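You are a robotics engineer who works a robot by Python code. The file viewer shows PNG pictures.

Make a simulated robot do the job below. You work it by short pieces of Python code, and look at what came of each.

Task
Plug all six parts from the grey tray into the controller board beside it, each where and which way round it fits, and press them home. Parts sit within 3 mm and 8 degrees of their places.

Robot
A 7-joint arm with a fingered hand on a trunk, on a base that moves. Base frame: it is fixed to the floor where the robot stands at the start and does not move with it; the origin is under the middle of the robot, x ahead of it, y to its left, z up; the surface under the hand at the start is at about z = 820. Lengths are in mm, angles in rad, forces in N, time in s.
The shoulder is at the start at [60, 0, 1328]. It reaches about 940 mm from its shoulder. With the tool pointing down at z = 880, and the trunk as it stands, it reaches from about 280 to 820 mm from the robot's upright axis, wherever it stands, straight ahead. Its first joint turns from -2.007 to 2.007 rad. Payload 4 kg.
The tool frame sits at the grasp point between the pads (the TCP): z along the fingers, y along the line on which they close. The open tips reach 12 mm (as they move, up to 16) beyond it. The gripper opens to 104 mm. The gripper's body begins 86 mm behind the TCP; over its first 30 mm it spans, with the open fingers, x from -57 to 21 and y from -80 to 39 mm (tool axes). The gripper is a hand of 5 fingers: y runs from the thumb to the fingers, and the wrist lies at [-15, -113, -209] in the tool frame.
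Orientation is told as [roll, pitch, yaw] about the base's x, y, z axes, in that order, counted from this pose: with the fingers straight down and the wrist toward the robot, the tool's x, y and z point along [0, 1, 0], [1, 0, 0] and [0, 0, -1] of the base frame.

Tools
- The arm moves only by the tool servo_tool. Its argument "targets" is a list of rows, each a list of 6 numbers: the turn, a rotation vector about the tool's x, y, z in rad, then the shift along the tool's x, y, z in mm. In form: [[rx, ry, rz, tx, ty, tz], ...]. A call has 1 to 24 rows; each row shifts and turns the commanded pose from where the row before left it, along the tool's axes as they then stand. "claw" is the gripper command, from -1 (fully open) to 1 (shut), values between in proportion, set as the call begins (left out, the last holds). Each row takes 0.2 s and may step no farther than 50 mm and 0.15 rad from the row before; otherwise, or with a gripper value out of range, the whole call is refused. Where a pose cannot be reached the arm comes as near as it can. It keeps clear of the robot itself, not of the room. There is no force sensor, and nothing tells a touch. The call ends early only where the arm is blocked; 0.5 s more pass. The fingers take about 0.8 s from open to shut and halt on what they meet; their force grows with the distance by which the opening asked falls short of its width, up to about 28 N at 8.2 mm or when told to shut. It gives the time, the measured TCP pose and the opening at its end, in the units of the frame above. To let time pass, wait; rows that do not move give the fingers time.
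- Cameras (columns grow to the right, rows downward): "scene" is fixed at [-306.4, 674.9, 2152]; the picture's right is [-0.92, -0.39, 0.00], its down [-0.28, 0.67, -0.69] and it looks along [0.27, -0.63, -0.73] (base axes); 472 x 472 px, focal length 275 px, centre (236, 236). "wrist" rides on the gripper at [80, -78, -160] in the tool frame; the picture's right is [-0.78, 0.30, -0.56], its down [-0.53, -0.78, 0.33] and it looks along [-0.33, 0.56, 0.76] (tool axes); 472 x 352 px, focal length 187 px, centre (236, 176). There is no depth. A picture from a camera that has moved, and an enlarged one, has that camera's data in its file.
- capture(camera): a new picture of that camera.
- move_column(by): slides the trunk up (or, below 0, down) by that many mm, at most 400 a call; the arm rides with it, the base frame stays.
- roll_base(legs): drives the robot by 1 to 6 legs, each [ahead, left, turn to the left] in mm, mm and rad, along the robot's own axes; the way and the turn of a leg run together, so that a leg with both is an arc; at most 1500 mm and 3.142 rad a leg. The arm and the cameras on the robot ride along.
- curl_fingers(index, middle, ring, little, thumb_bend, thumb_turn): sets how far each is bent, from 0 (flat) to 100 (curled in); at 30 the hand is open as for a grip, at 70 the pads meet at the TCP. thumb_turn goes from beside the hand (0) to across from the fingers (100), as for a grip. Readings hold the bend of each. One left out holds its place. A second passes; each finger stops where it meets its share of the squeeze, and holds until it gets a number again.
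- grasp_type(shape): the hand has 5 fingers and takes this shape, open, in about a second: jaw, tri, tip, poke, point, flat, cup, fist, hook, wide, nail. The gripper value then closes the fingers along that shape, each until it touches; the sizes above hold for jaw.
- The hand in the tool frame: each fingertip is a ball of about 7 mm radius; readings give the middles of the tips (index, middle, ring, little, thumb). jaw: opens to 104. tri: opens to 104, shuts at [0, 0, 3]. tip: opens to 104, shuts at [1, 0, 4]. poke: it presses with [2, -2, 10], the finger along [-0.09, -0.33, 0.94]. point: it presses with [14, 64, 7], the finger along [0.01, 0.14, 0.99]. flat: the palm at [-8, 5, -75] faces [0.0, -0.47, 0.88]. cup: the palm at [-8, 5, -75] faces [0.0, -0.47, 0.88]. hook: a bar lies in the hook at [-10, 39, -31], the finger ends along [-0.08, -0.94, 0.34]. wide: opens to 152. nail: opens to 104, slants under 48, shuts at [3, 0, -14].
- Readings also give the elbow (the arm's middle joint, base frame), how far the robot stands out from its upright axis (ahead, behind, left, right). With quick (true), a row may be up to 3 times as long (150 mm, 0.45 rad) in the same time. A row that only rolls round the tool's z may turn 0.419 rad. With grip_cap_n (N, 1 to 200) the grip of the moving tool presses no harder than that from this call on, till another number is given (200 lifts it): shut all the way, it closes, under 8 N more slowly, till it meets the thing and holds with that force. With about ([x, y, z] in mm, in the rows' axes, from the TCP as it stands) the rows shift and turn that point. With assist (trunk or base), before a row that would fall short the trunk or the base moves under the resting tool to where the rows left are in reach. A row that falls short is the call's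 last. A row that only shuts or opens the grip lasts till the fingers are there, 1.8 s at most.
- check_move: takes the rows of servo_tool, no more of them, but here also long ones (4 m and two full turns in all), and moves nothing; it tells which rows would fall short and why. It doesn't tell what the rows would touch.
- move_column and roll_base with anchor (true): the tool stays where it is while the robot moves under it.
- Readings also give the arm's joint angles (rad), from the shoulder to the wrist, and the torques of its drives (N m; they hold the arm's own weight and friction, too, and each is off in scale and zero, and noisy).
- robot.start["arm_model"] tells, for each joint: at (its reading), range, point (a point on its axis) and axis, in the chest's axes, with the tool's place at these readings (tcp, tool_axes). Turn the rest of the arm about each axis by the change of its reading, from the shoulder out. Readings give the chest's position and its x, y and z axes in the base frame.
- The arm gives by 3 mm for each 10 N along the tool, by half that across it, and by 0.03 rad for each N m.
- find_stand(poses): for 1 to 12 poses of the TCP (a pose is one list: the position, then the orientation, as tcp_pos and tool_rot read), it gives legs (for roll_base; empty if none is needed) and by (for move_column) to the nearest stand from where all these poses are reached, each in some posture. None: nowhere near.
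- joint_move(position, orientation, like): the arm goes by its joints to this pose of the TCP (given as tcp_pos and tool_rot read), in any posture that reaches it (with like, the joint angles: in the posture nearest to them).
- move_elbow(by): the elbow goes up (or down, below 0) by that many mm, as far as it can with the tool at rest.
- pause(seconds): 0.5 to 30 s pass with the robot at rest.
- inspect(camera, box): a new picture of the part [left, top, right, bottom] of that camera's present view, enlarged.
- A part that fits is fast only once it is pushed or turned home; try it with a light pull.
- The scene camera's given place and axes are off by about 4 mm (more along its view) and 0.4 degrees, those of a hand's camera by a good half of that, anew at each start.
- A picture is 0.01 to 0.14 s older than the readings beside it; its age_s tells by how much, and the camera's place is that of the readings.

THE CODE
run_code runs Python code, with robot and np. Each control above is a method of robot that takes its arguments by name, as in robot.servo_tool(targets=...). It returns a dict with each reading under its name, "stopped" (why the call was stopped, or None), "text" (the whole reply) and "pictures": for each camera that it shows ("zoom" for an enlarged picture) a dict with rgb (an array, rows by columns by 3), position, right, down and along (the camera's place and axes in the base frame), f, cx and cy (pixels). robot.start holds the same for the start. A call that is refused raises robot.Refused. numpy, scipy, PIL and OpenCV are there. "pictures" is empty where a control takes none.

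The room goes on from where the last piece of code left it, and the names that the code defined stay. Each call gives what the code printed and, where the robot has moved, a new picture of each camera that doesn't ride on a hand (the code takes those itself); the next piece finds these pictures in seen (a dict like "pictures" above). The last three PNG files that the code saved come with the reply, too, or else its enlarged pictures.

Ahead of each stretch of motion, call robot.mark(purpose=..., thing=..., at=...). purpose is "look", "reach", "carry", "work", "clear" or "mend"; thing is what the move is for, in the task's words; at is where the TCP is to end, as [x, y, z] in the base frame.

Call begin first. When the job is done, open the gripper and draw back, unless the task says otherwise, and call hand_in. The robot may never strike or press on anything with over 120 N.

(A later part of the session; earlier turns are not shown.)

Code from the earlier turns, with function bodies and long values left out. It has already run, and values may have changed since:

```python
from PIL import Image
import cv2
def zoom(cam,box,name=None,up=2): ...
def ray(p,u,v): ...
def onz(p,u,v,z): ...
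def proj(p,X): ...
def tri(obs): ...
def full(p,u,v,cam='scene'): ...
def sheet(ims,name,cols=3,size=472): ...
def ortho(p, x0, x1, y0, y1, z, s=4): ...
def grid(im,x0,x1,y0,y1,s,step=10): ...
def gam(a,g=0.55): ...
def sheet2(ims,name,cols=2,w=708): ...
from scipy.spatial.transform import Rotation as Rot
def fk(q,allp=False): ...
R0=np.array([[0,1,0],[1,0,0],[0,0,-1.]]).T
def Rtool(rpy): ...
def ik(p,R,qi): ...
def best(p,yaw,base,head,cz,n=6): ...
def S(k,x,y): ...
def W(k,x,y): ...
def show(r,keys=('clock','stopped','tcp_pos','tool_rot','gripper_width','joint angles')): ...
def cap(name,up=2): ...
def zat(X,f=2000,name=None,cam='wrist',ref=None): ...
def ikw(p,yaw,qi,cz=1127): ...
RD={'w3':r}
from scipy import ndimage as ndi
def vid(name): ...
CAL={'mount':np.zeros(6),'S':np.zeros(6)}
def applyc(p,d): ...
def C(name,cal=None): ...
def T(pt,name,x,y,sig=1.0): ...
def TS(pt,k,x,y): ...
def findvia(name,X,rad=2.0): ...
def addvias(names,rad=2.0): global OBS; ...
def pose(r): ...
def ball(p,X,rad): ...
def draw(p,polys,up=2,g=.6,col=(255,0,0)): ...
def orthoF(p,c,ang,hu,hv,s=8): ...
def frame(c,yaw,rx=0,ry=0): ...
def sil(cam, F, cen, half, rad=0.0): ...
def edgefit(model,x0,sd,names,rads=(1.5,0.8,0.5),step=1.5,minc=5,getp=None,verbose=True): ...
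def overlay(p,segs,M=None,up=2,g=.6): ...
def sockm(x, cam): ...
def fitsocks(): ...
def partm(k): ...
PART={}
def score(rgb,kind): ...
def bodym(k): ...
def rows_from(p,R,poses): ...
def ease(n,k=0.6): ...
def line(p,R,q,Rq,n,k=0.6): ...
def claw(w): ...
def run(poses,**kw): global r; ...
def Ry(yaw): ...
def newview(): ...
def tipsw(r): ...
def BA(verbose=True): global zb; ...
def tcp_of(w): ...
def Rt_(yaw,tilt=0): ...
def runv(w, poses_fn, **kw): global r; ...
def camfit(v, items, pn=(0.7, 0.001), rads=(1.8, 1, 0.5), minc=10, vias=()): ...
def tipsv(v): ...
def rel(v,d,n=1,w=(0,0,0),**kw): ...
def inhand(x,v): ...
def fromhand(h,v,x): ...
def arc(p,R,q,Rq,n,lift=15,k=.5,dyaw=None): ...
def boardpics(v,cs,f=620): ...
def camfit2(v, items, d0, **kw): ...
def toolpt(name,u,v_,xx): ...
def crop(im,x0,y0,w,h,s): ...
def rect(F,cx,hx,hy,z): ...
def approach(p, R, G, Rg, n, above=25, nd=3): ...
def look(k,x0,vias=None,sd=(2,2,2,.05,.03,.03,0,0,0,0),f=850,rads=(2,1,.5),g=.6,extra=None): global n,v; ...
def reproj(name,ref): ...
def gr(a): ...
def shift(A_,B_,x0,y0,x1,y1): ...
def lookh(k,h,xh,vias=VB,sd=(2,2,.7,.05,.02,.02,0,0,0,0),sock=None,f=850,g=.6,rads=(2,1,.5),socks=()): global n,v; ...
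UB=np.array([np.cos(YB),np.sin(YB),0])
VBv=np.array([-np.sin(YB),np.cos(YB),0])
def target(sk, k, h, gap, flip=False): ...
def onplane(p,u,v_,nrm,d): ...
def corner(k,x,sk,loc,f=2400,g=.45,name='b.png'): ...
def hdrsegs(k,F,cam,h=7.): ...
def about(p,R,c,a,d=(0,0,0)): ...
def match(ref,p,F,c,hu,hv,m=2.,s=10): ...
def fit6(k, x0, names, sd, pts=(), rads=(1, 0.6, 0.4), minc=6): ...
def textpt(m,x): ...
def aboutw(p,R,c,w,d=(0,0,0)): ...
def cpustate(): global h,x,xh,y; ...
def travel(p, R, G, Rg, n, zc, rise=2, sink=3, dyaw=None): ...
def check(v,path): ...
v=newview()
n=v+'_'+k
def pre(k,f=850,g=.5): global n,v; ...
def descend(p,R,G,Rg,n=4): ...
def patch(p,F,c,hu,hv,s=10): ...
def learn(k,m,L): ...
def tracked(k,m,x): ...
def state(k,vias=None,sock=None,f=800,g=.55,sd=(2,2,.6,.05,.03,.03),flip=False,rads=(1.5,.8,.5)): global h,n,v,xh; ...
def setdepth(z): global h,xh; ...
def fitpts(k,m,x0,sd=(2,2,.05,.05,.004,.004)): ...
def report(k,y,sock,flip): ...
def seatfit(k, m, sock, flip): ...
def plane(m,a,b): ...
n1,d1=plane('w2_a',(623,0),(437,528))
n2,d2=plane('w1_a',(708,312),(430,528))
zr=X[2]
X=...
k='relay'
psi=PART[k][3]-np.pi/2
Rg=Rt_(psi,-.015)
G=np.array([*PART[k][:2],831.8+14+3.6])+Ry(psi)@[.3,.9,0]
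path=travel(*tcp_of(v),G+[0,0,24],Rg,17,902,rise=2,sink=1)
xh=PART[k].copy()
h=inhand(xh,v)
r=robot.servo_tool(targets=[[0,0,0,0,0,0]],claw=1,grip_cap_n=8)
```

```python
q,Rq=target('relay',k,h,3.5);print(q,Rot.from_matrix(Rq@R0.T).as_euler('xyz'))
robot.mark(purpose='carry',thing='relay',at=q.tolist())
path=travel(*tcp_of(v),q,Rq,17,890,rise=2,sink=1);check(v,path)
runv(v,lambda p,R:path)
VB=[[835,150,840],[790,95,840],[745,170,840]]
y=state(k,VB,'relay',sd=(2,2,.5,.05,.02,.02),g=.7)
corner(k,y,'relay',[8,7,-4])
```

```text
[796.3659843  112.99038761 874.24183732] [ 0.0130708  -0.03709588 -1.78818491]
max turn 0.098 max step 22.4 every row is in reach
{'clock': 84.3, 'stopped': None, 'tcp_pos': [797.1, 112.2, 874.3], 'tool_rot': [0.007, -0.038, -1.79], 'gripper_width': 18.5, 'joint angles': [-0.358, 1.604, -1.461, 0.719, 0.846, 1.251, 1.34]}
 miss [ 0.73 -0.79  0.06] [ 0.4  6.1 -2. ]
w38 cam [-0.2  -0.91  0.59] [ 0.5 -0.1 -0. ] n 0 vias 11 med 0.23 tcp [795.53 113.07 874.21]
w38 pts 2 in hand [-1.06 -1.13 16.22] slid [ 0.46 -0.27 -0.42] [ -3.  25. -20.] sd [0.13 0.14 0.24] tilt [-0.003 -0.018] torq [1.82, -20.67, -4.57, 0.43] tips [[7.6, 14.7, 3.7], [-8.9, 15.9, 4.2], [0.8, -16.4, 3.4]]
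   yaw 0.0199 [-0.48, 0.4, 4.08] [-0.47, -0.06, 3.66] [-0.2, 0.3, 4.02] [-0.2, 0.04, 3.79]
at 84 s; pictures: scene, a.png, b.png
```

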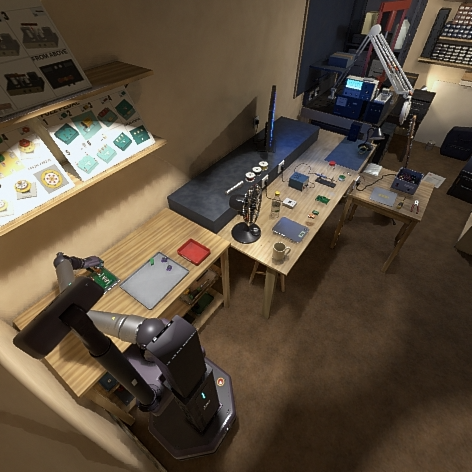

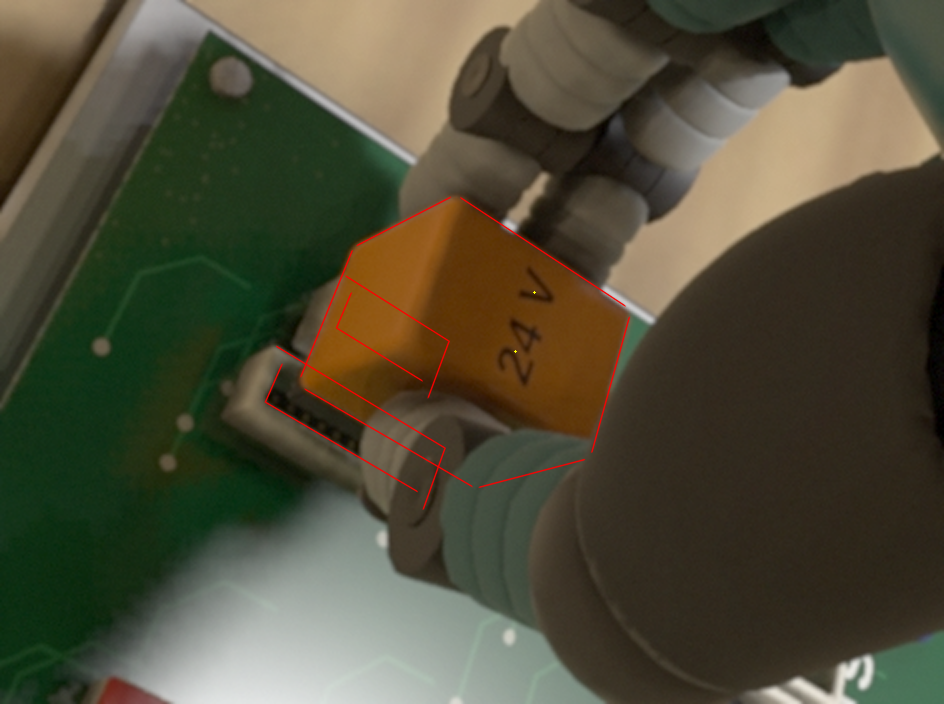

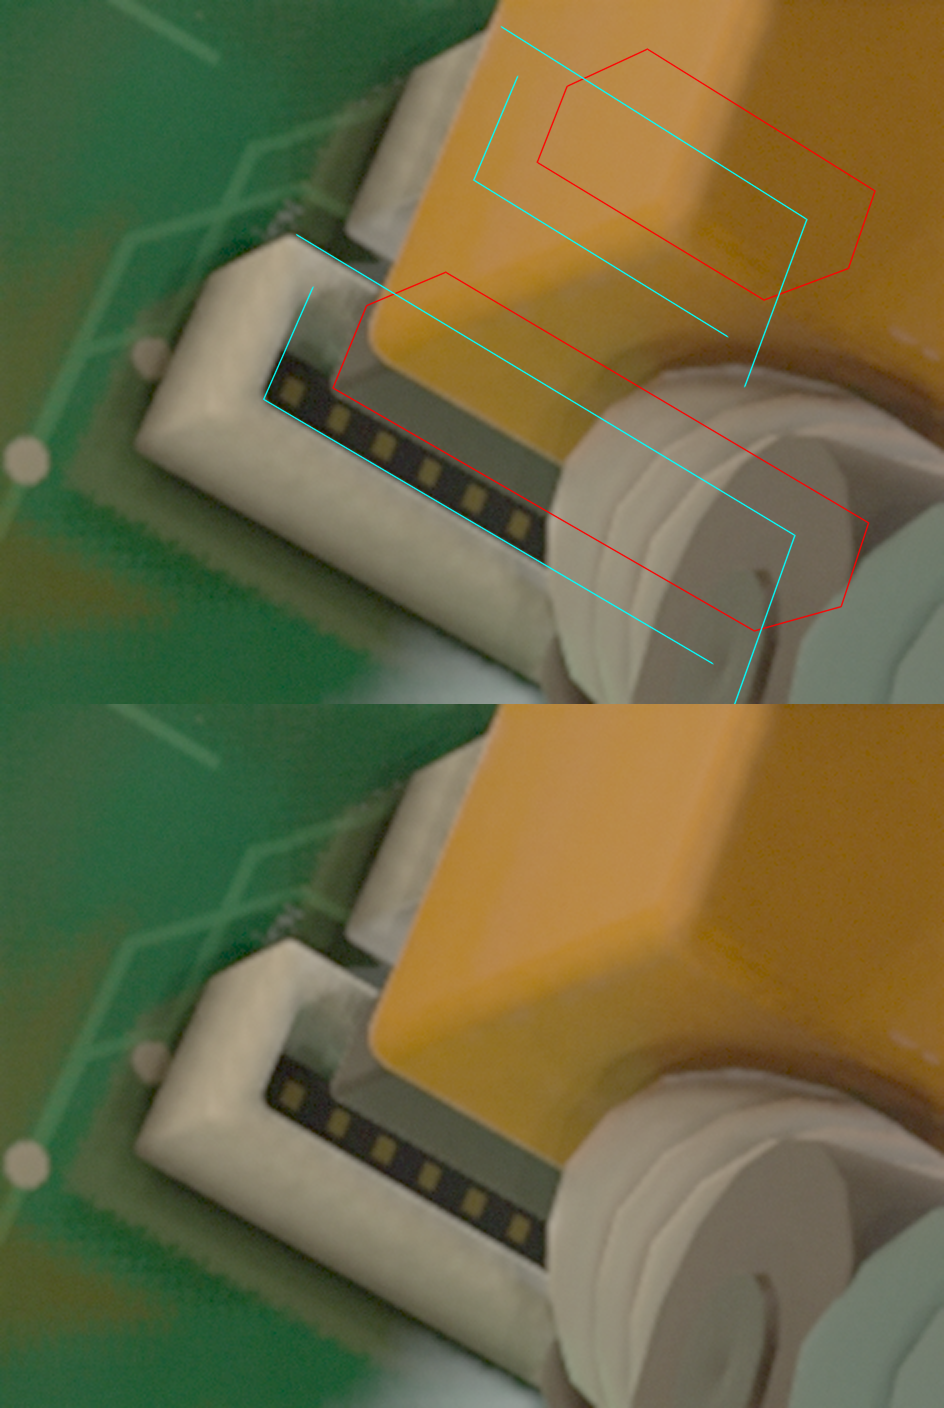

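```python
setdepth(16.55)
def enter(k,sock,flip,depth=4.4,lev=.8):
    global zfree,cmd
    D,e=report(k,xh,sock,flip);o,R_=frame(xh[:3],*xh[3:6]);c=o+R_@[0,0,-7]
    w=-lev*(Rot.from_euler('z',xh[3]).as_matrix()@[xh[4],xh[5],0])+[0,0,-e];d=-D[0]*UB-D[1]*VBv;T_=D[2]+depth
    zfree=tcp_of(v)[0][2];cmd=T_
    runv(v,lambda p,R:[aboutw(p,R,c,w,d+[0,0,-T_*s]) for s in(.12,.35,.58,.8,1)])
robot.mark(purpose='work',thing='relay',at=[796.3,113,863])
enter(k,'relay',False)
y=state(k,VB,'relay',sd=(2,2,.3,.05,.02,.02),g=.7)
corner(k,y,'relay',[8,7,-4])
```

```text
yaw 0.0199 tilt [-0.003 -0.018] pins [[-0.62, 0.24, 3.76], [-0.61, -0.22, 3.34], [-0.34, 0.14, 3.7], [-0.34, -0.12, 3.46]]
{'clock': 85.9, 'stopped': None, 'tcp_pos': [797.5, 112.7, 870.1], 'tool_rot': [-0.004, -0.036, -1.808], 'gripper_width': 18.6, 'joint angles': [-0.33, 1.614, -1.459, 0.66, 0.838, 1.286, 1.375]}
 miss [ 1.19 -0.1   3.88] [-2.2 -2.8  0.3]
w39 cam [ 0.02  0.25 -0.24] [-0.7  0.5  0.8] n 0 vias 11 med 0.21 tcp [797.14 112.9  869.06]
w39 pts 2 in hand [-1.19 -0.88 16.09] slid [ 0.02  0.11 -0.46] [-2.  9. -9.] sd [0.12 0.13 0.22] tilt [-0.005 -0.016] torq [0.77, -18.71, -2.66, 0.98] tips [[8.9, 14.3, 3.2], [-8.9, 15.9, 4.2], [0.8, -16.4, 3.4]]
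   yaw 0.0118 [0.88, 0.26, -0.95] [0.88, -0.01, -1.33] [1.04, 0.2, -0.96] [1.05, 0.05, -1.18]
at 86 s; pictures: scene, a.png, b.png
```

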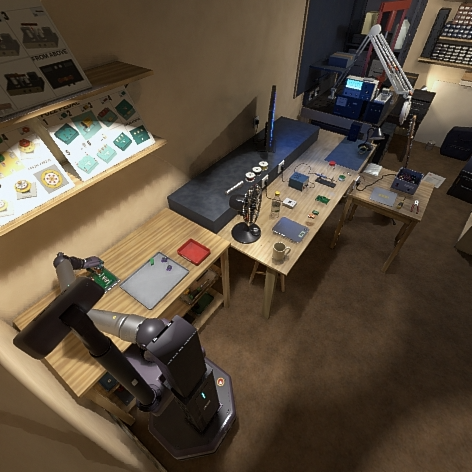

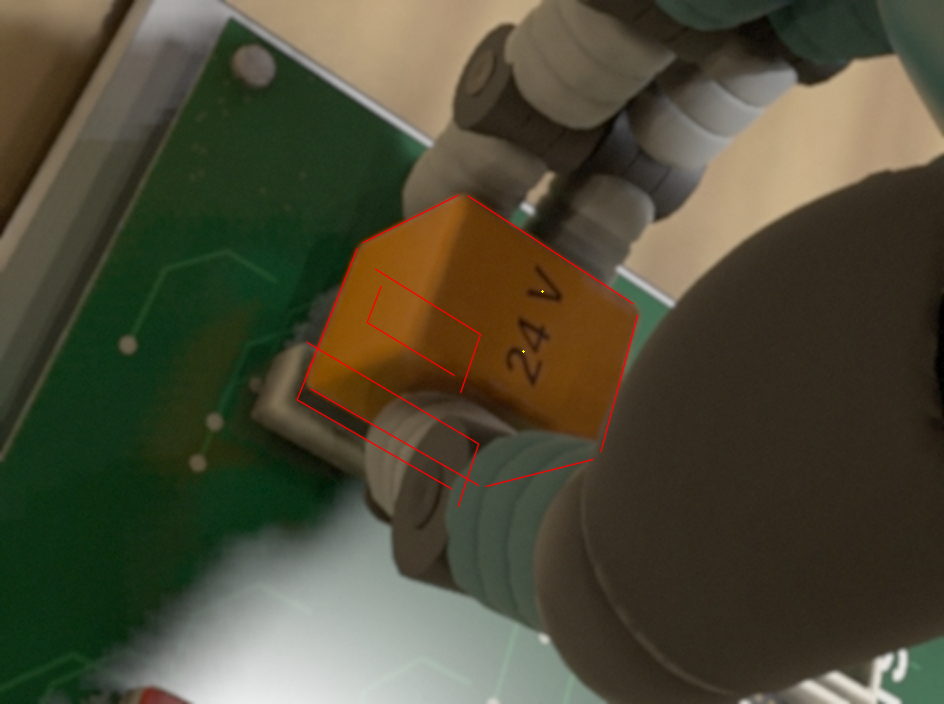

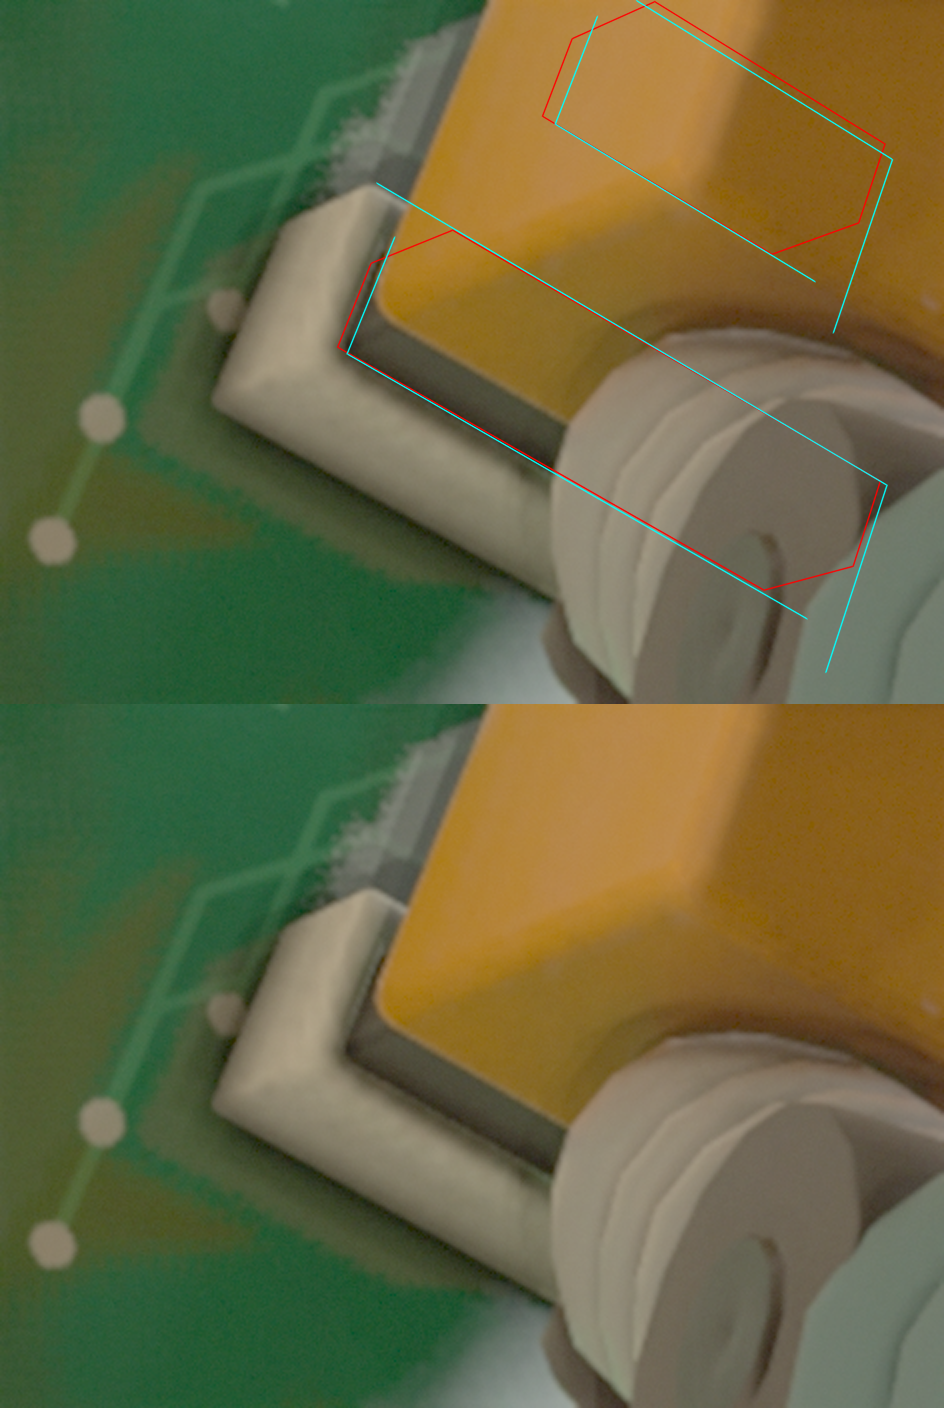

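```python
def press(T_,d,cap):
    global cmd
    cmd+=T_
    runv(v,lambda p,R:[(p+d*min(1,s*4)+[0,0,-T_*s],R) for s in(.09,.24,.42,.6,.78,.92,1)],claw=1,grip_cap_n=cap)
press(17,-.7*UB,20)
y=state(k,VB,'relay',sd=(2,2,1,.05,.02,.02),g=.7,rads=(2,1.2,.8,.5));seatfit(k,n,'relay',False)
over=cmd-(zfree-tcp_of(v)[0][2]);print('overtravel',over)
corner(k,y,'relay',[8,7,-4])
```

```text
{'clock': 87.5, 'stopped': None, 'tcp_pos': [797.8, 112.2, 861.9], 'tool_rot': [0.002, -0.042, -1.807], 'gripper_width': 18.4, 'joint angles': [-0.321, 1.628, -1.452, 0.642, 0.833, 1.278, 1.393]}
 miss [ 1.34 -0.87  9.84] [-5.8 -4.2 -1.2]
w40 cam [ 0.05  0.53 -0.88] [ 0.  -0.2  0.2] n 0 vias 13 med 0.16 tcp [797.01 112.54 861.21]
w40 pts 2 in hand [-1.8  -0.89 14.38] slid [-0.61 -0.01 -1.71] [  2. -16.  -4.] sd [0.17 0.17 0.31] tilt [-0.006 -0.004] torq [2.3, -7.82, 3.02, 0.29] tips [[7.7, 14.4, 2.7], [-8.2, 13.6, 2.2], [-0.7, -16.3, 2.4]]
   yaw 0.0143 [0.17, -0.07, -7.25] [0.18, -0.4, -7.35] [0.37, -0.14, -7.19] [0.38, -0.33, -7.24] 
   seat: marks 2 underside over rim -0.27 uv [ 0.15 -0.05]
overtravel 11.964159953400689
at 87 s; pictures: scene, a.png, b.png
```

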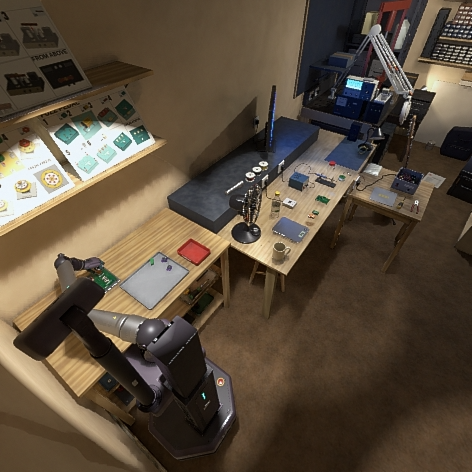

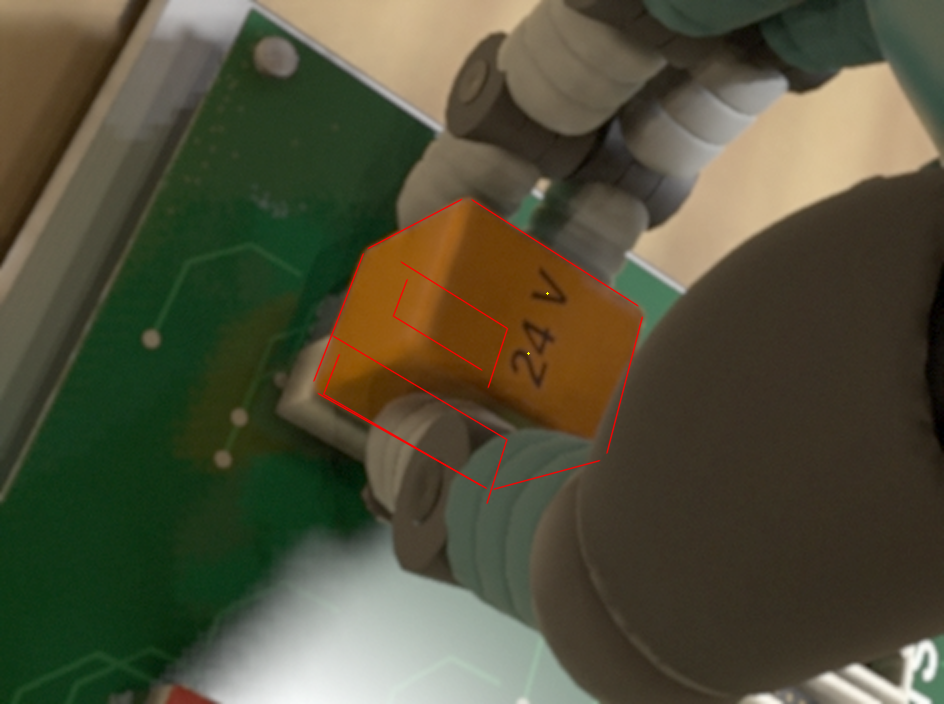

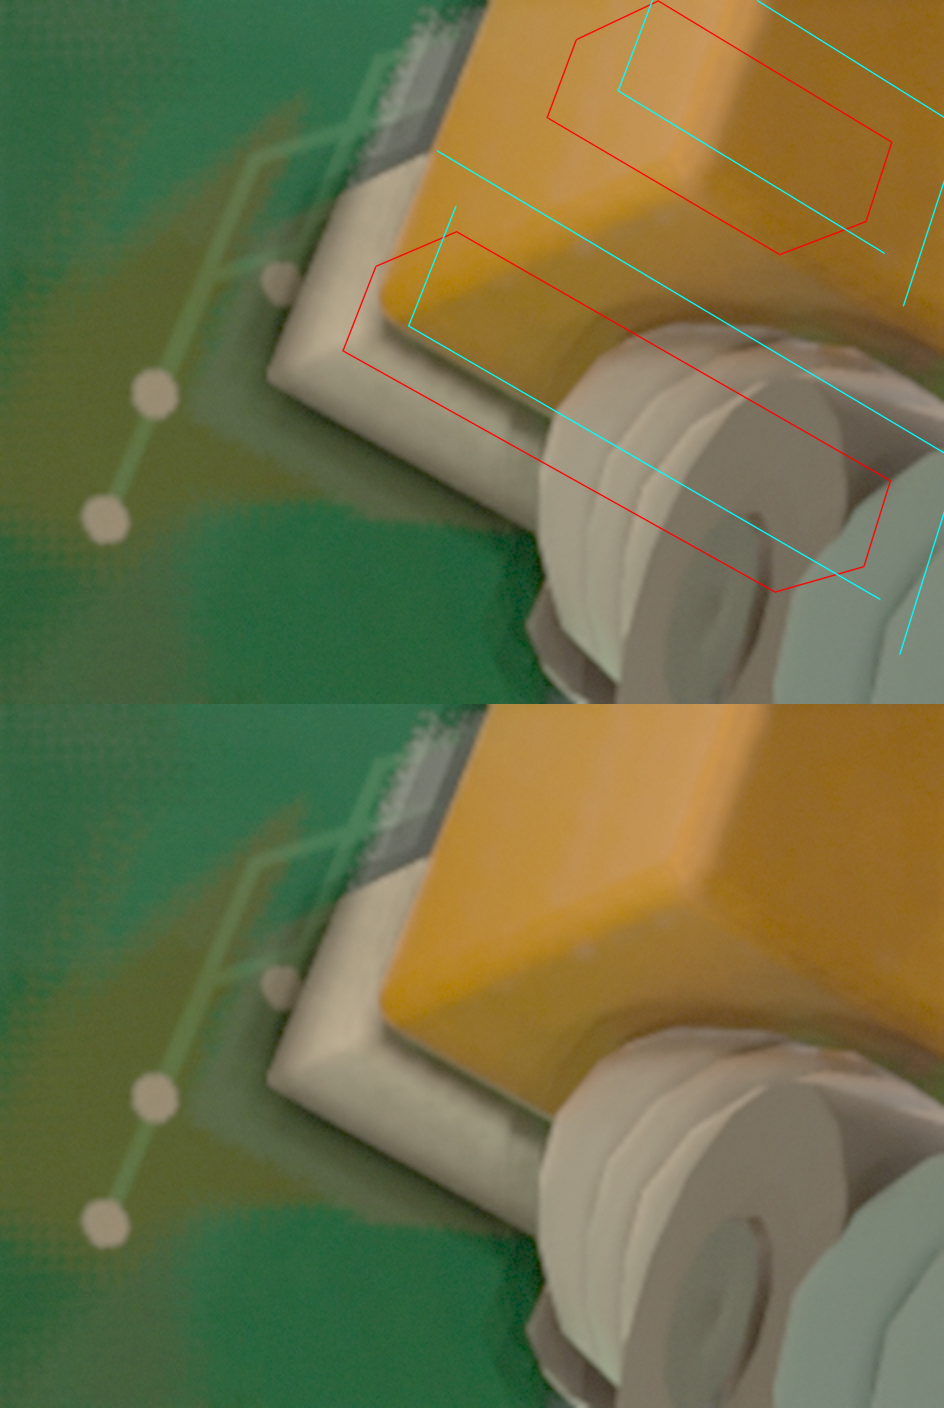

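```python
z1=seatfit(k,n,'relay',False)[2]
rel(v,[0,0,over+4.5],3)
y=state(k,VB,'relay',sd=(2,2,1,.05,.02,.02),g=.7);z2=seatfit(k,n,'relay',False)[2]
if abs(z2-z1)<.5:
    robot.mark(purpose='clear',thing='relay',at=[797,112,905])
    r=robot.servo_tool(targets=[[0,0,0,0,0,0]],claw=claw(30));show(r)
    k='lim';psi=PART[k][3]+np.pi/2;Rg=Rt_(psi,-.015)
    G=np.array([*PART[k][:2],831.6+9.8+3.6])+Ry(psi)@[5.8,.9,0]
    p,R=tcp_of(v);path=travel(p,R,G+[0,0,19],Rg,24,905,rise=2,sink=1);check(v,path)
```

```text
seat: marks 2 underside over rim -0.27 uv [ 0.15 -0.05]
{'clock': 88.5, 'stopped': None, 'tcp_pos': [798.1, 112.5, 863.7], 'tool_rot': [-0.006, -0.035, -1.807], 'gripper_width': 17.7, 'joint angles': [-0.326, 1.635, -1.489, 0.653, 0.874, 1.292, 1.374]}
 miss [  1.09  -0.04 -13.97] [ 6.6  4.7 -0.9]
w41 cam [0.66 0.22 0.18] [ 0.7 -0.  -2.4] n 0 vias 12 med 0.28 tcp [797.14 112.88 863.11]
w41 pts 2 in hand [-1.5  -0.86 15.47] slid [0.3  0.03 1.09] [-5.  3.  5.] sd [0.16 0.14 0.28] tilt [-0.006 -0.001] torq [0.85, -22.7, -5.18, 0.95] tips [[8.2, 14.7, 2.5], [-9.5, 14.8, 3.8], [0.1, -14.6, 1.5]]
   yaw 0.0089 [0.44, 0.25, -6.46] [0.44, 0.04, -6.49] [0.56, 0.2, -6.38] [0.56, 0.09, -6.4] 
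   seat: marks 2 underside over rim -0.04 uv [ 0.11 -0.04]
{'clock': 90.6, 'stopped': None, 'tcp_pos': [797.3, 112.4, 865.7], 'tool_rot': [-0.005, -0.036, -1.807], 'gripper_width': 32.5, 'joint angles': [-0.33, 1.632, -1.489, 0.66, 0.874, 1.288, 1.37]}
max turn 0.14 max step 21.9 every row is in reach
at 91 s; pictures: scene, a.png
```

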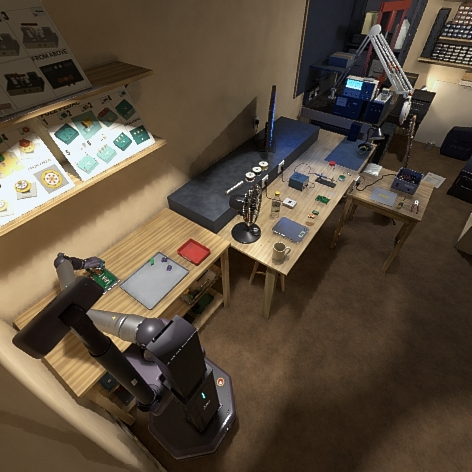

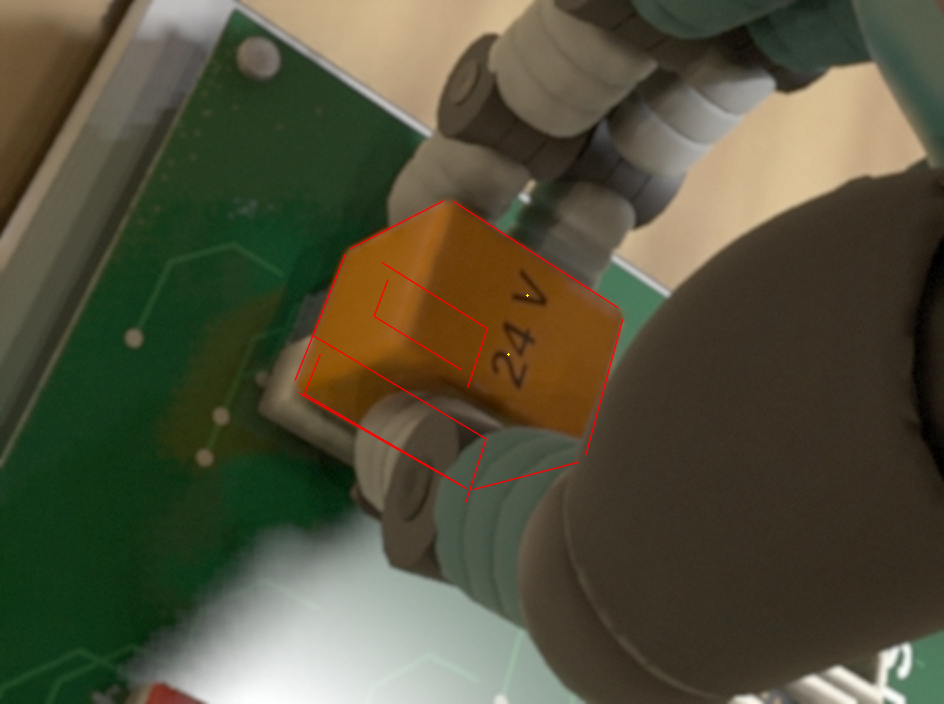

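```python
robot.mark(purpose='reach',thing='terminal block (LIMITS)',at=G.tolist())
runv(v,lambda p,R:path)
pre(k,g=.7)
```

```text
{'clock': 96.8, 'stopped': None, 'tcp_pos': [555.8, -69.7, 866.3], 'tool_rot': [0.001, -0.014, 0.652], 'gripper_width': 32.5, 'joint angles': [0.607, 1.222, -0.475, 0.972, 1.141, 1.37, -2.175]}
 miss [0.04 0.06 2.3 ] [ 0.2  1.4 -2.8]
w42 cam [-0.21  0.19 -0.65] [-0.4  0.1  0.7] n 61 vias 0 med 0.48 tcp [554.26 -69.32 866.43]
in hand [-7.04 -0.39 34.91] torq [0.9, -20.3, -0.56, -4.38, 0.65, 0.5, 0.03] tips [[9.6, 21.4, 3.7], [-9.0, 22.0, 4.1], [-0.3, -22.9, 2.1]]
at 97 s; pictures: scene, a.png
```

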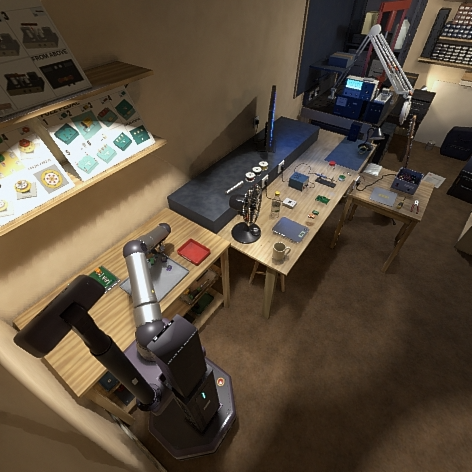

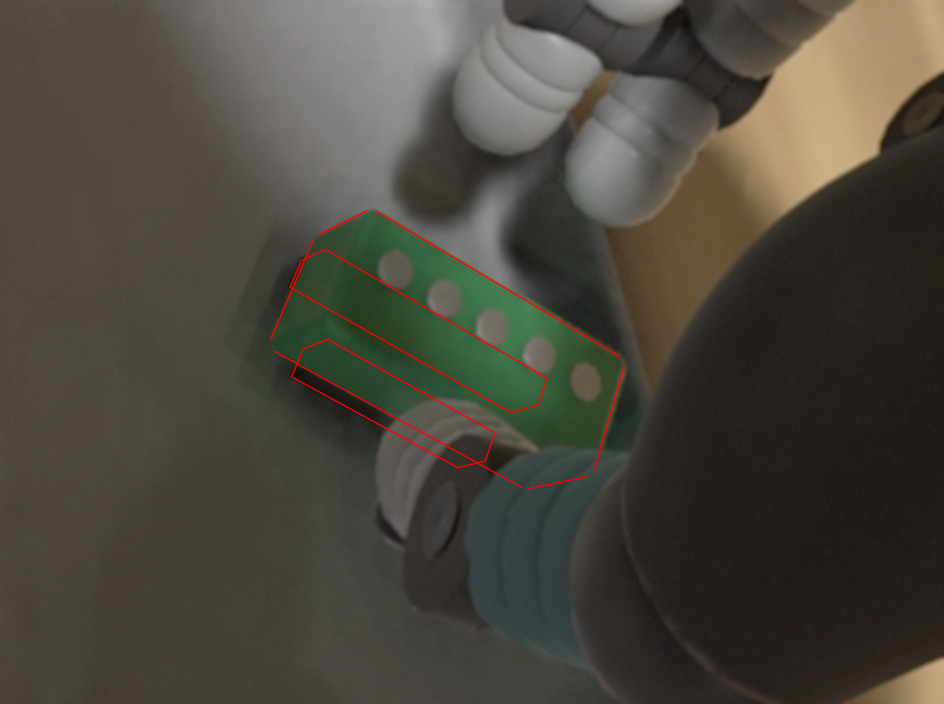

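```python
runv(v,lambda p,R:descend(p,R,G,Rg),claw=claw(25))
pre(k,g=.7)
```

```text
{'clock': 98.3, 'stopped': None, 'tcp_pos': [556.8, -69.6, 844.6], 'tool_rot': [0.001, -0.016, 0.652], 'gripper_width': 25.0, 'joint angles': [0.607, 1.264, -0.476, 0.951, 1.161, 1.354, -2.189]}
 miss [ 1.04  0.16 -0.4 ] [ 1.4 -0.2 -2.8]
w43 cam [-1.56  1.78 -0.43] [-0.5 -0.7 -0.3] n 44 vias 0 med 0.8 tcp [555.37 -70.72 843.15]
in hand [-5.28 -0.16 11.62] torq [0.81, -19.59, -0.32, -4.55, 0.74, 0.36, 0.03] tips [[8.5, 19.4, 4.0], [-9.6, 18.2, 4.1], [-0.3, -19.7, 3.7]]
at 98 s; pictures: scene, a.png
```

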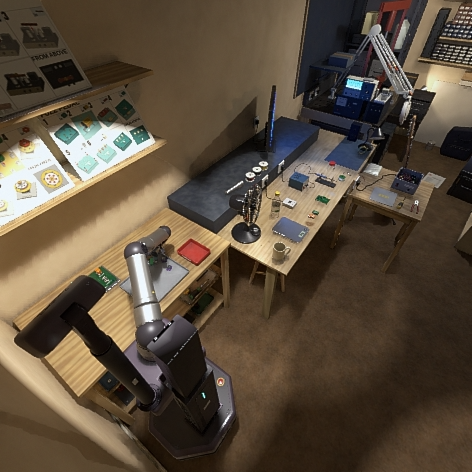

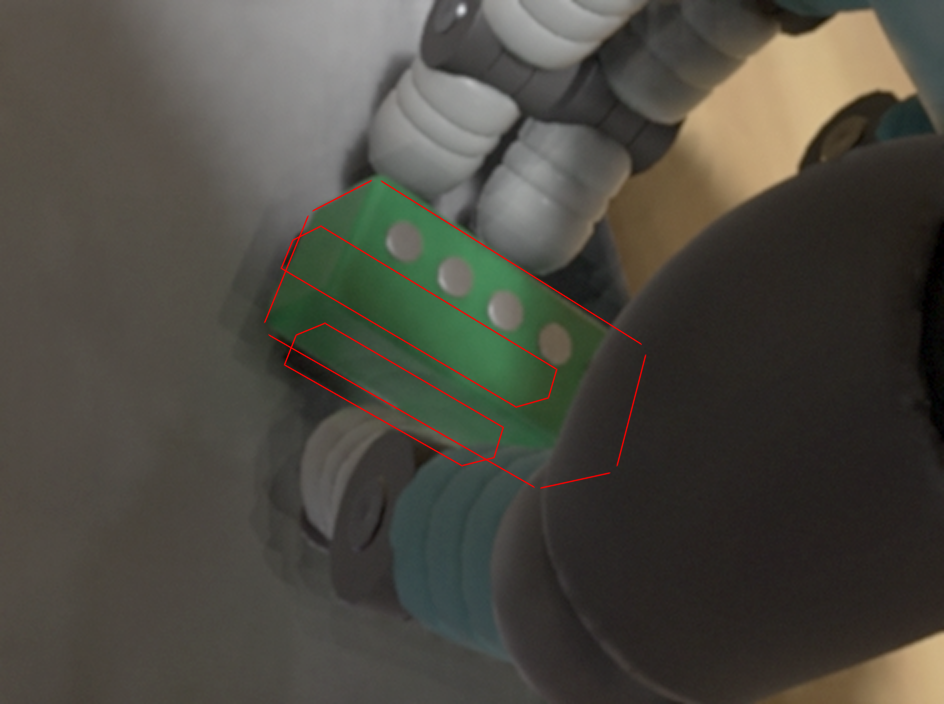

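```python
def blob(m,F,c,kind,rad=2.1,search=2.5,s=10):
    o,R=F;hh=rad+search+1.2;a=hh-(np.arange(int(2*hh*s))+.5)/s
    X=o+R@np.array(c,float)+a[:,None,None]*R[:,0]+a[None,:,None]*R[:,1];p=C(m);uv=proj(p,X).astype(np.float32)
    im=cv2.remap(p['rgb'],uv[...,0]-.5,uv[...,1]-.5,cv2.INTER_CUBIC).astype(float);g=score(im,kind)/(ndi.gaussian_filter(im.mean(2),1)+10)
    I=np.hypot(*np.meshgrid(*[np.arange(-int((rad+1)*s),int((rad+1)*s)+1)]*2))/s
    T_=np.where(I<rad,1.,0.);mask=(I<rad+1).astype(np.float32)
    R_=cv2.matchTemplate(g.astype(np.float32),ndi.gaussian_filter(T_,2).astype(np.float32),cv2.TM_CCOEFF_NORMED)
    i,j=np.unravel_index(R_.argmax(),R_.shape);sc=R_[i,j];o_=T_.shape[0]//2
    i=np.clip(i,1,R_.shape[0]-2);j=np.clip(j,1,R_.shape[1]-2);sub=lambda a,b,c_:.5*(a-c_)/(a-2*b+c_)
    d=[hh-(i+sub(*R_[i-1:i+2,j])+o_+.5)/s,hh-(j+sub(*R_[i,j-1:j+2])+o_+.5)/s]
    return proj(p,o+R@(np.array(c)+[d[0],d[1],0])),sc
x=PART['lim'];F=frame(x[:3],x[3]);SCR=[]
for uu in(-15,-7.5,0,7.5,15):
    ob_=[]
    for m in['s_lim','w1_lim','w2_lim','w3_lim']:
        uv,sc=blob(m,F,[uu,3.3,16.2],'-green');ob_.append((C(m),*uv))
    X,e=tri(ob_);SCR.append(F[1].T@(X-F[0]));print(SCR[-1].round(2),np.abs(e).max())
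_tracked=tracked
def tracked(k,m,x):
    if k!='lim':return _tracked(k,m,x)
    F=frame(x[:3],*x[3:6]);out=[]
    for c in SCR:
        uv,sc=blob(m,F,c,'-green')
        if sc>.8:out.append((c,m,uv))
    return out
for w in['w42','w43']:
    CAL[w]=np.zeros(6);pts=tracked('lim',w+'_lim',x)
    y,s=fit6('lim',x,[w+'_lim'],[3,3,1.5,.1,.01,.01],pts,rads=(1.5,.8,.5));print(w,len(pts),(y-x)[:6].round(3),s.round(2),inhand(y,w)[0].round(2),tcp_of(w)[0].round(1),RD[w]['tcp_pos'])
p=C(n);Image.fromarray(overlay(p,partm(k)(y,p['position']),[(0,q[2]) for q in pts],g=.7)).save('a.png')
```

```text
[-14.95   2.09  16.18] 0.4
[-7.44  2.09 16.16] 0.3
[ 0.07  2.09 16.14] 0.4
[ 7.58  2.06 16.15] 0.3
[15.1   2.07 16.1 ] 0.4
w42 5 [ 0.466  0.184  0.204  0.005  0.002 -0.003] [0.17 0.06 0.25 0.   0.   0.  ] [-6.91 -0.55 34.41] [554.9 -69.1 866.1] [555.8, -69.7, 866.3]
w43 3 [ 2.562e+00  7.210e-01  4.030e-01 -5.100e-02  1.000e-03 -1.300e-02] [0.19 0.07 0.27 0.   0.01 0.01] [-5.81  0.09 12.47] [557.4 -69.7 844.4] [556.8, -69.6, 844.6]
at 98 s; pictures: a.png
```

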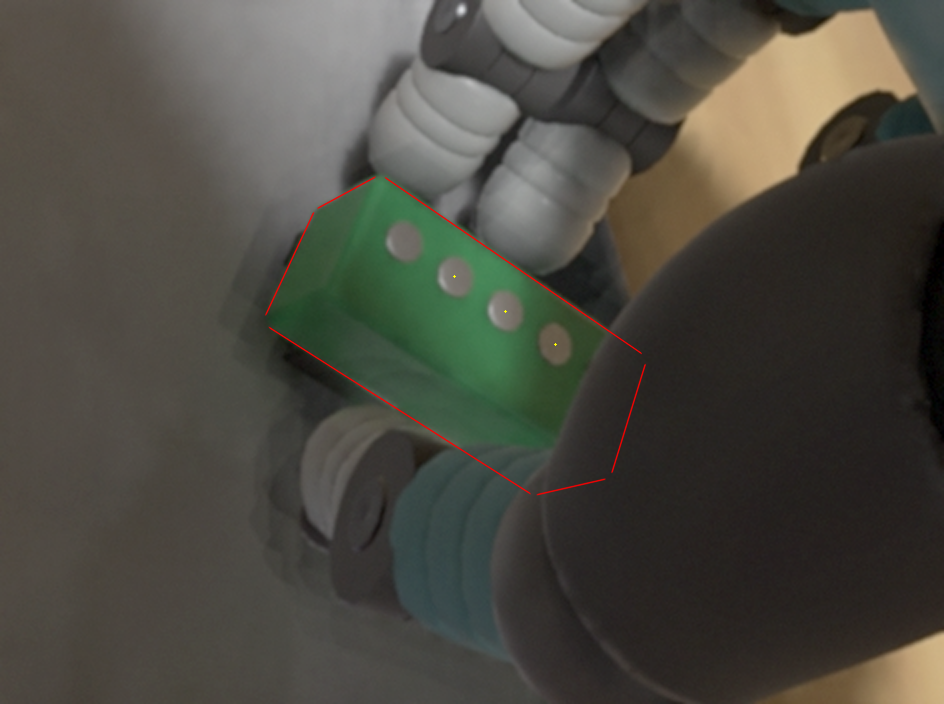

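```python
xh=y.copy();h=inhand(xh,v);setdepth(12.6)
r=robot.servo_tool(targets=[[0,0,0,0,0,0]],claw=1,grip_cap_n=8);show(r)
y=state(k,sd=(2,2,.4,.08,.02,.02),g=.7,rads=(2,1.2,.8,.5))
y=state(k,sd=(2,2,.4,.08,.02,.02),g=.7)
```

```text
{'clock': 99.6, 'stopped': None, 'tcp_pos': [557.7, -69.3, 844.5], 'tool_rot': [0.001, -0.014, 0.652], 'gripper_width': 13.9, 'joint angles': [0.607, 1.265, -0.476, 0.951, 1.161, 1.353, -2.187]}
w44 pts 4 in hand [-5.54  0.08 11.76] slid [ 0.33 -0.07 -0.84] [22.  4. 15.] sd [0.18 0.07 0.23] tilt [-0.023 -0.008] torq [1.7, -20.32, -0.71, -4.61] tips [[8.1, 14.8, 4.2], [-7.5, 14.0, 4.0], [-0.1, -12.8, 3.2]]
w45 pts 4 in hand [-5.36 -0.09 11.45] slid [ 0.18 -0.17 -0.3 ] [ 2.  2. -1.] sd [0.19 0.07 0.23] tilt [-0.025 -0.006] torq [1.7, -20.32, -0.71, -4.61] tips [[8.1, 14.8, 4.2], [-7.5, 14.0, 4.0], [-0.1, -12.8, 3.2]]
at 100 s; pictures: scene, a.png
```

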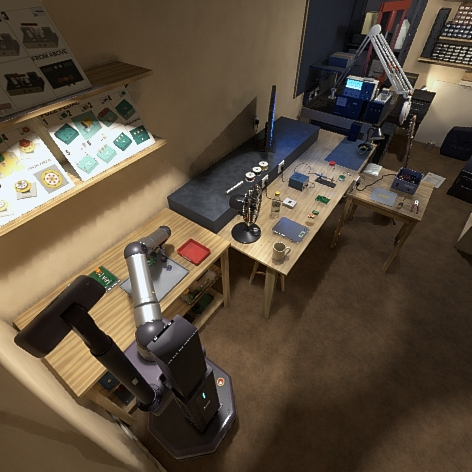

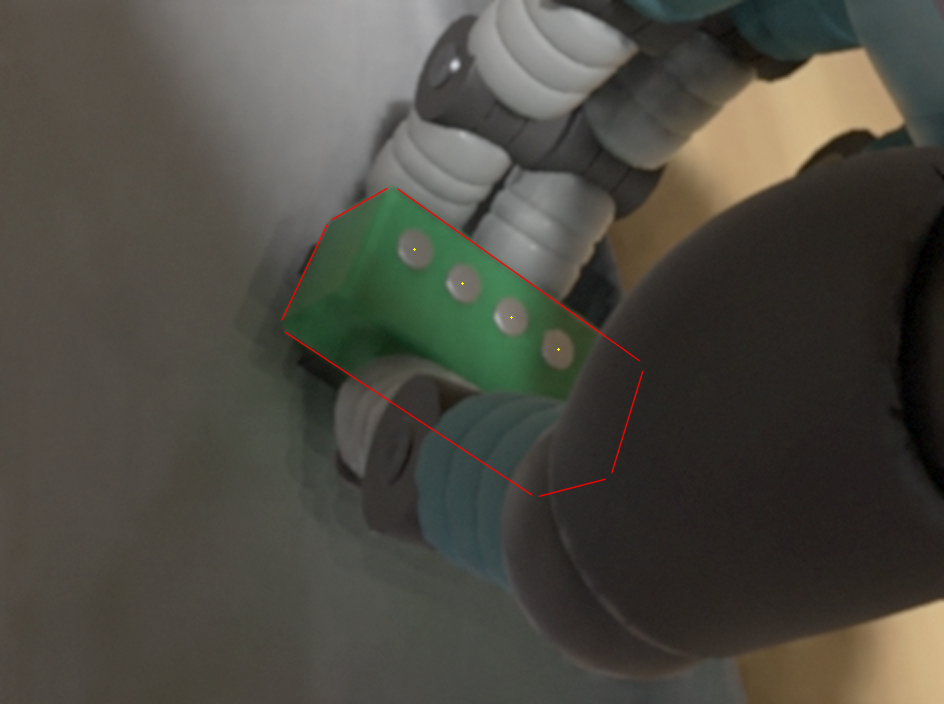

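```python
setdepth(12.2)
q,Rq=target('lim',k,h,3.5,flip=True);print(q,Rot.from_matrix(Rq@R0.T).as_euler('xyz'))
robot.mark(purpose='carry',thing='terminal block (LIMITS)',at=q.tolist())
path=travel(*tcp_of(v),q,Rq,24,886,rise=2,sink=1);check(v,path)
runv(v,lambda p,R:path)
VB=[[790,175,840],[740,100,840],[715,185,840]]
y=state(k,VB,'lim',sd=(2,2,.4,.05,.02,.02),g=.7,flip=True)
corner(k,y,'lim',[-12,-5,-4])
```

```text
[734.71447652 136.96632727 869.47406271] [ 0.00591103 -0.03907655 -1.75342471]
max turn 0.136 max step 16.5 every row is in reach
{'clock': 105.6, 'stopped': None, 'tcp_pos': [734.9, 138.7, 872.1], 'tool_rot': [0.012, -0.041, -1.752], 'gripper_width': 13.3, 'joint angles': [-0.595, 1.576, -1.422, 1.166, 0.899, 1.068, 1.157]}
 miss [0.19 1.73 2.63] [-3.  -5.6  1.7]
w46 cam [-0.47  0.56 -0.4 ] [ 0.7 -0.3 -1. ] n 0 vias 29 med 0.21 tcp [733.13 138.25 872.2 ]
w46 pts 4 in hand [-5.63 -0.39 11.82] slid [ 0.1  -0.65 -0.38] [  0.  17. -14.] sd [0.14 0.13 0.22] tilt [-0.001  0.023] torq [2.06, -18.5, -6.58, 0.92] tips [[8.1, 14.8, 4.2], [-8.5, 14.3, 3.8], [-0.1, -12.8, 3.2]]
   yaw 0.0166 [-1.46, 1.22, 6.11] [-1.47, 1.83, 6.96] [-1.63, 1.3, 6.23] [-1.64, 1.75, 6.86]
at 106 s; pictures: scene, a.png, b.png
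```

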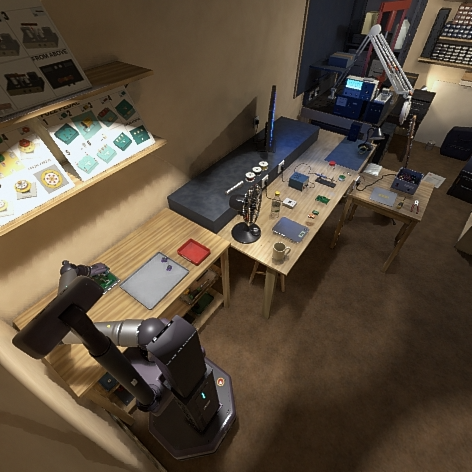

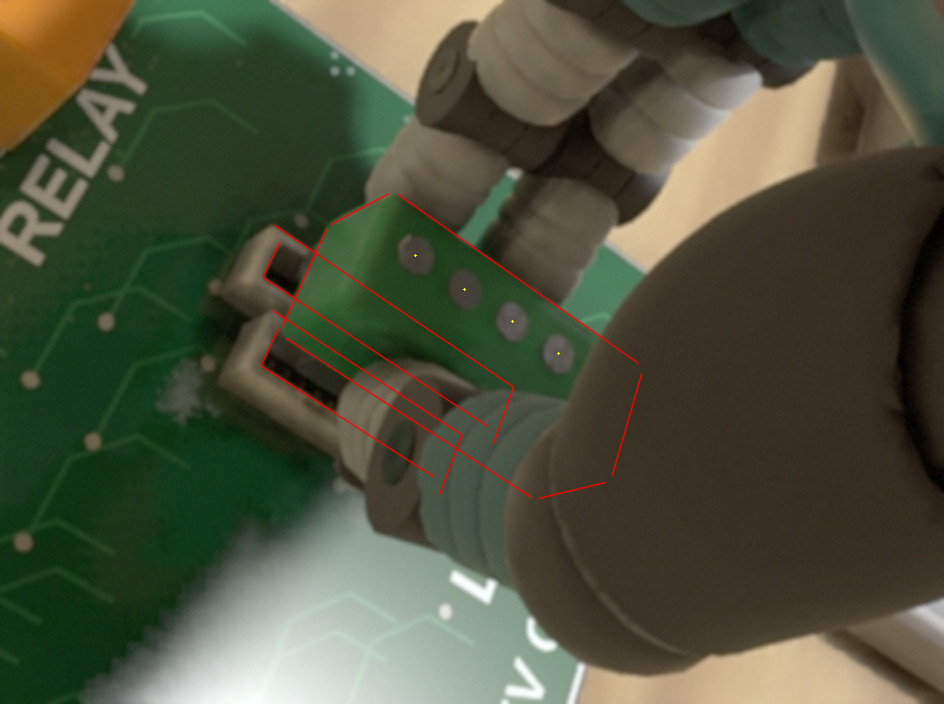

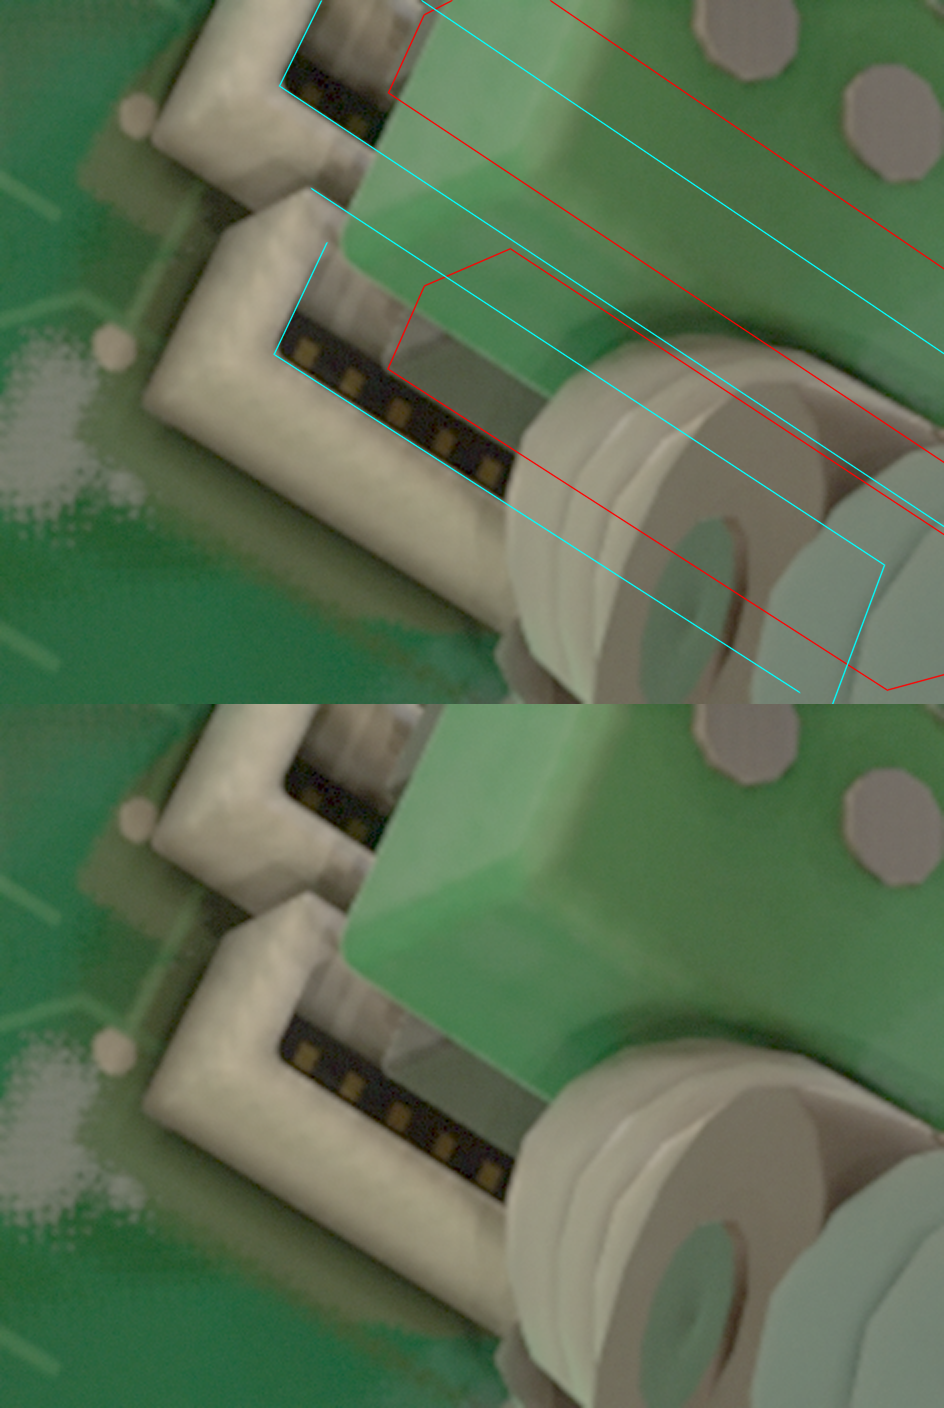

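```python
setdepth(12.1)
def hover(k,sock,flip,gap=1.8,lev=.8):
    D,e=report(k,xh,sock,flip);o,R_=frame(xh[:3],*xh[3:6]);c=o+R_@[0,0,-7]
    w=-lev*(Rot.from_euler('z',xh[3]).as_matrix()@[xh[4],xh[5],0])+[0,0,-e];d=-D[0]*UB-D[1]*VBv-[0,0,D[2]-gap]
    runv(v,lambda p,R:[aboutw(p,R,c,w*s,d*s) for s in(.6,1)])
hover(k,'lim',True,2.0)
y=state(k,VB,'lim',sd=(2,2,.15,.05,.02,.02),g=.7,flip=True)
```

```text
yaw 0.0166 tilt [-0.001  0.023] pins [[-1.58, 1.07, 5.83], [-1.6, 1.68, 6.69], [-1.76, 1.15, 5.96], [-1.77, 1.6, 6.58]]
{'clock': 106.5, 'stopped': None, 'tcp_pos': [735.5, 133.5, 867.6], 'tool_rot': [-0.006, -0.036, -1.763], 'gripper_width': 13.3, 'joint angles': [-0.569, 1.581, -1.419, 1.127, 0.888, 1.094, 1.169]}
 miss [ 0.75 -2.84 -0.23] [ 3.4 -0.7  4.9]
w47 cam [-0.06 -0.4  -1.12] [ 0.6 -0.5 -0.9] n 0 vias 26 med 0.18 tcp [734.36 134.53 868.17]
w47 pts 4 in hand [-5.68 -0.28 11.98] slid [ 0.08 -0.01 -0.12] [-3.  2. -0.] sd [0.11 0.11 0.13] tilt [-0.002  0.006] torq [1.59, -17.69, -6.45, 0.46] tips [[8.1, 14.8, 4.2], [-8.5, 14.3, 3.8], [-0.1, -12.8, 3.2]]
   yaw 0.0059 [0.19, -1.91, 2.34] [0.18, -1.69, 2.58] [0.12, -1.88, 2.39] [0.12, -1.72, 2.56]
at 106 s; pictures: scene, a.png
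```

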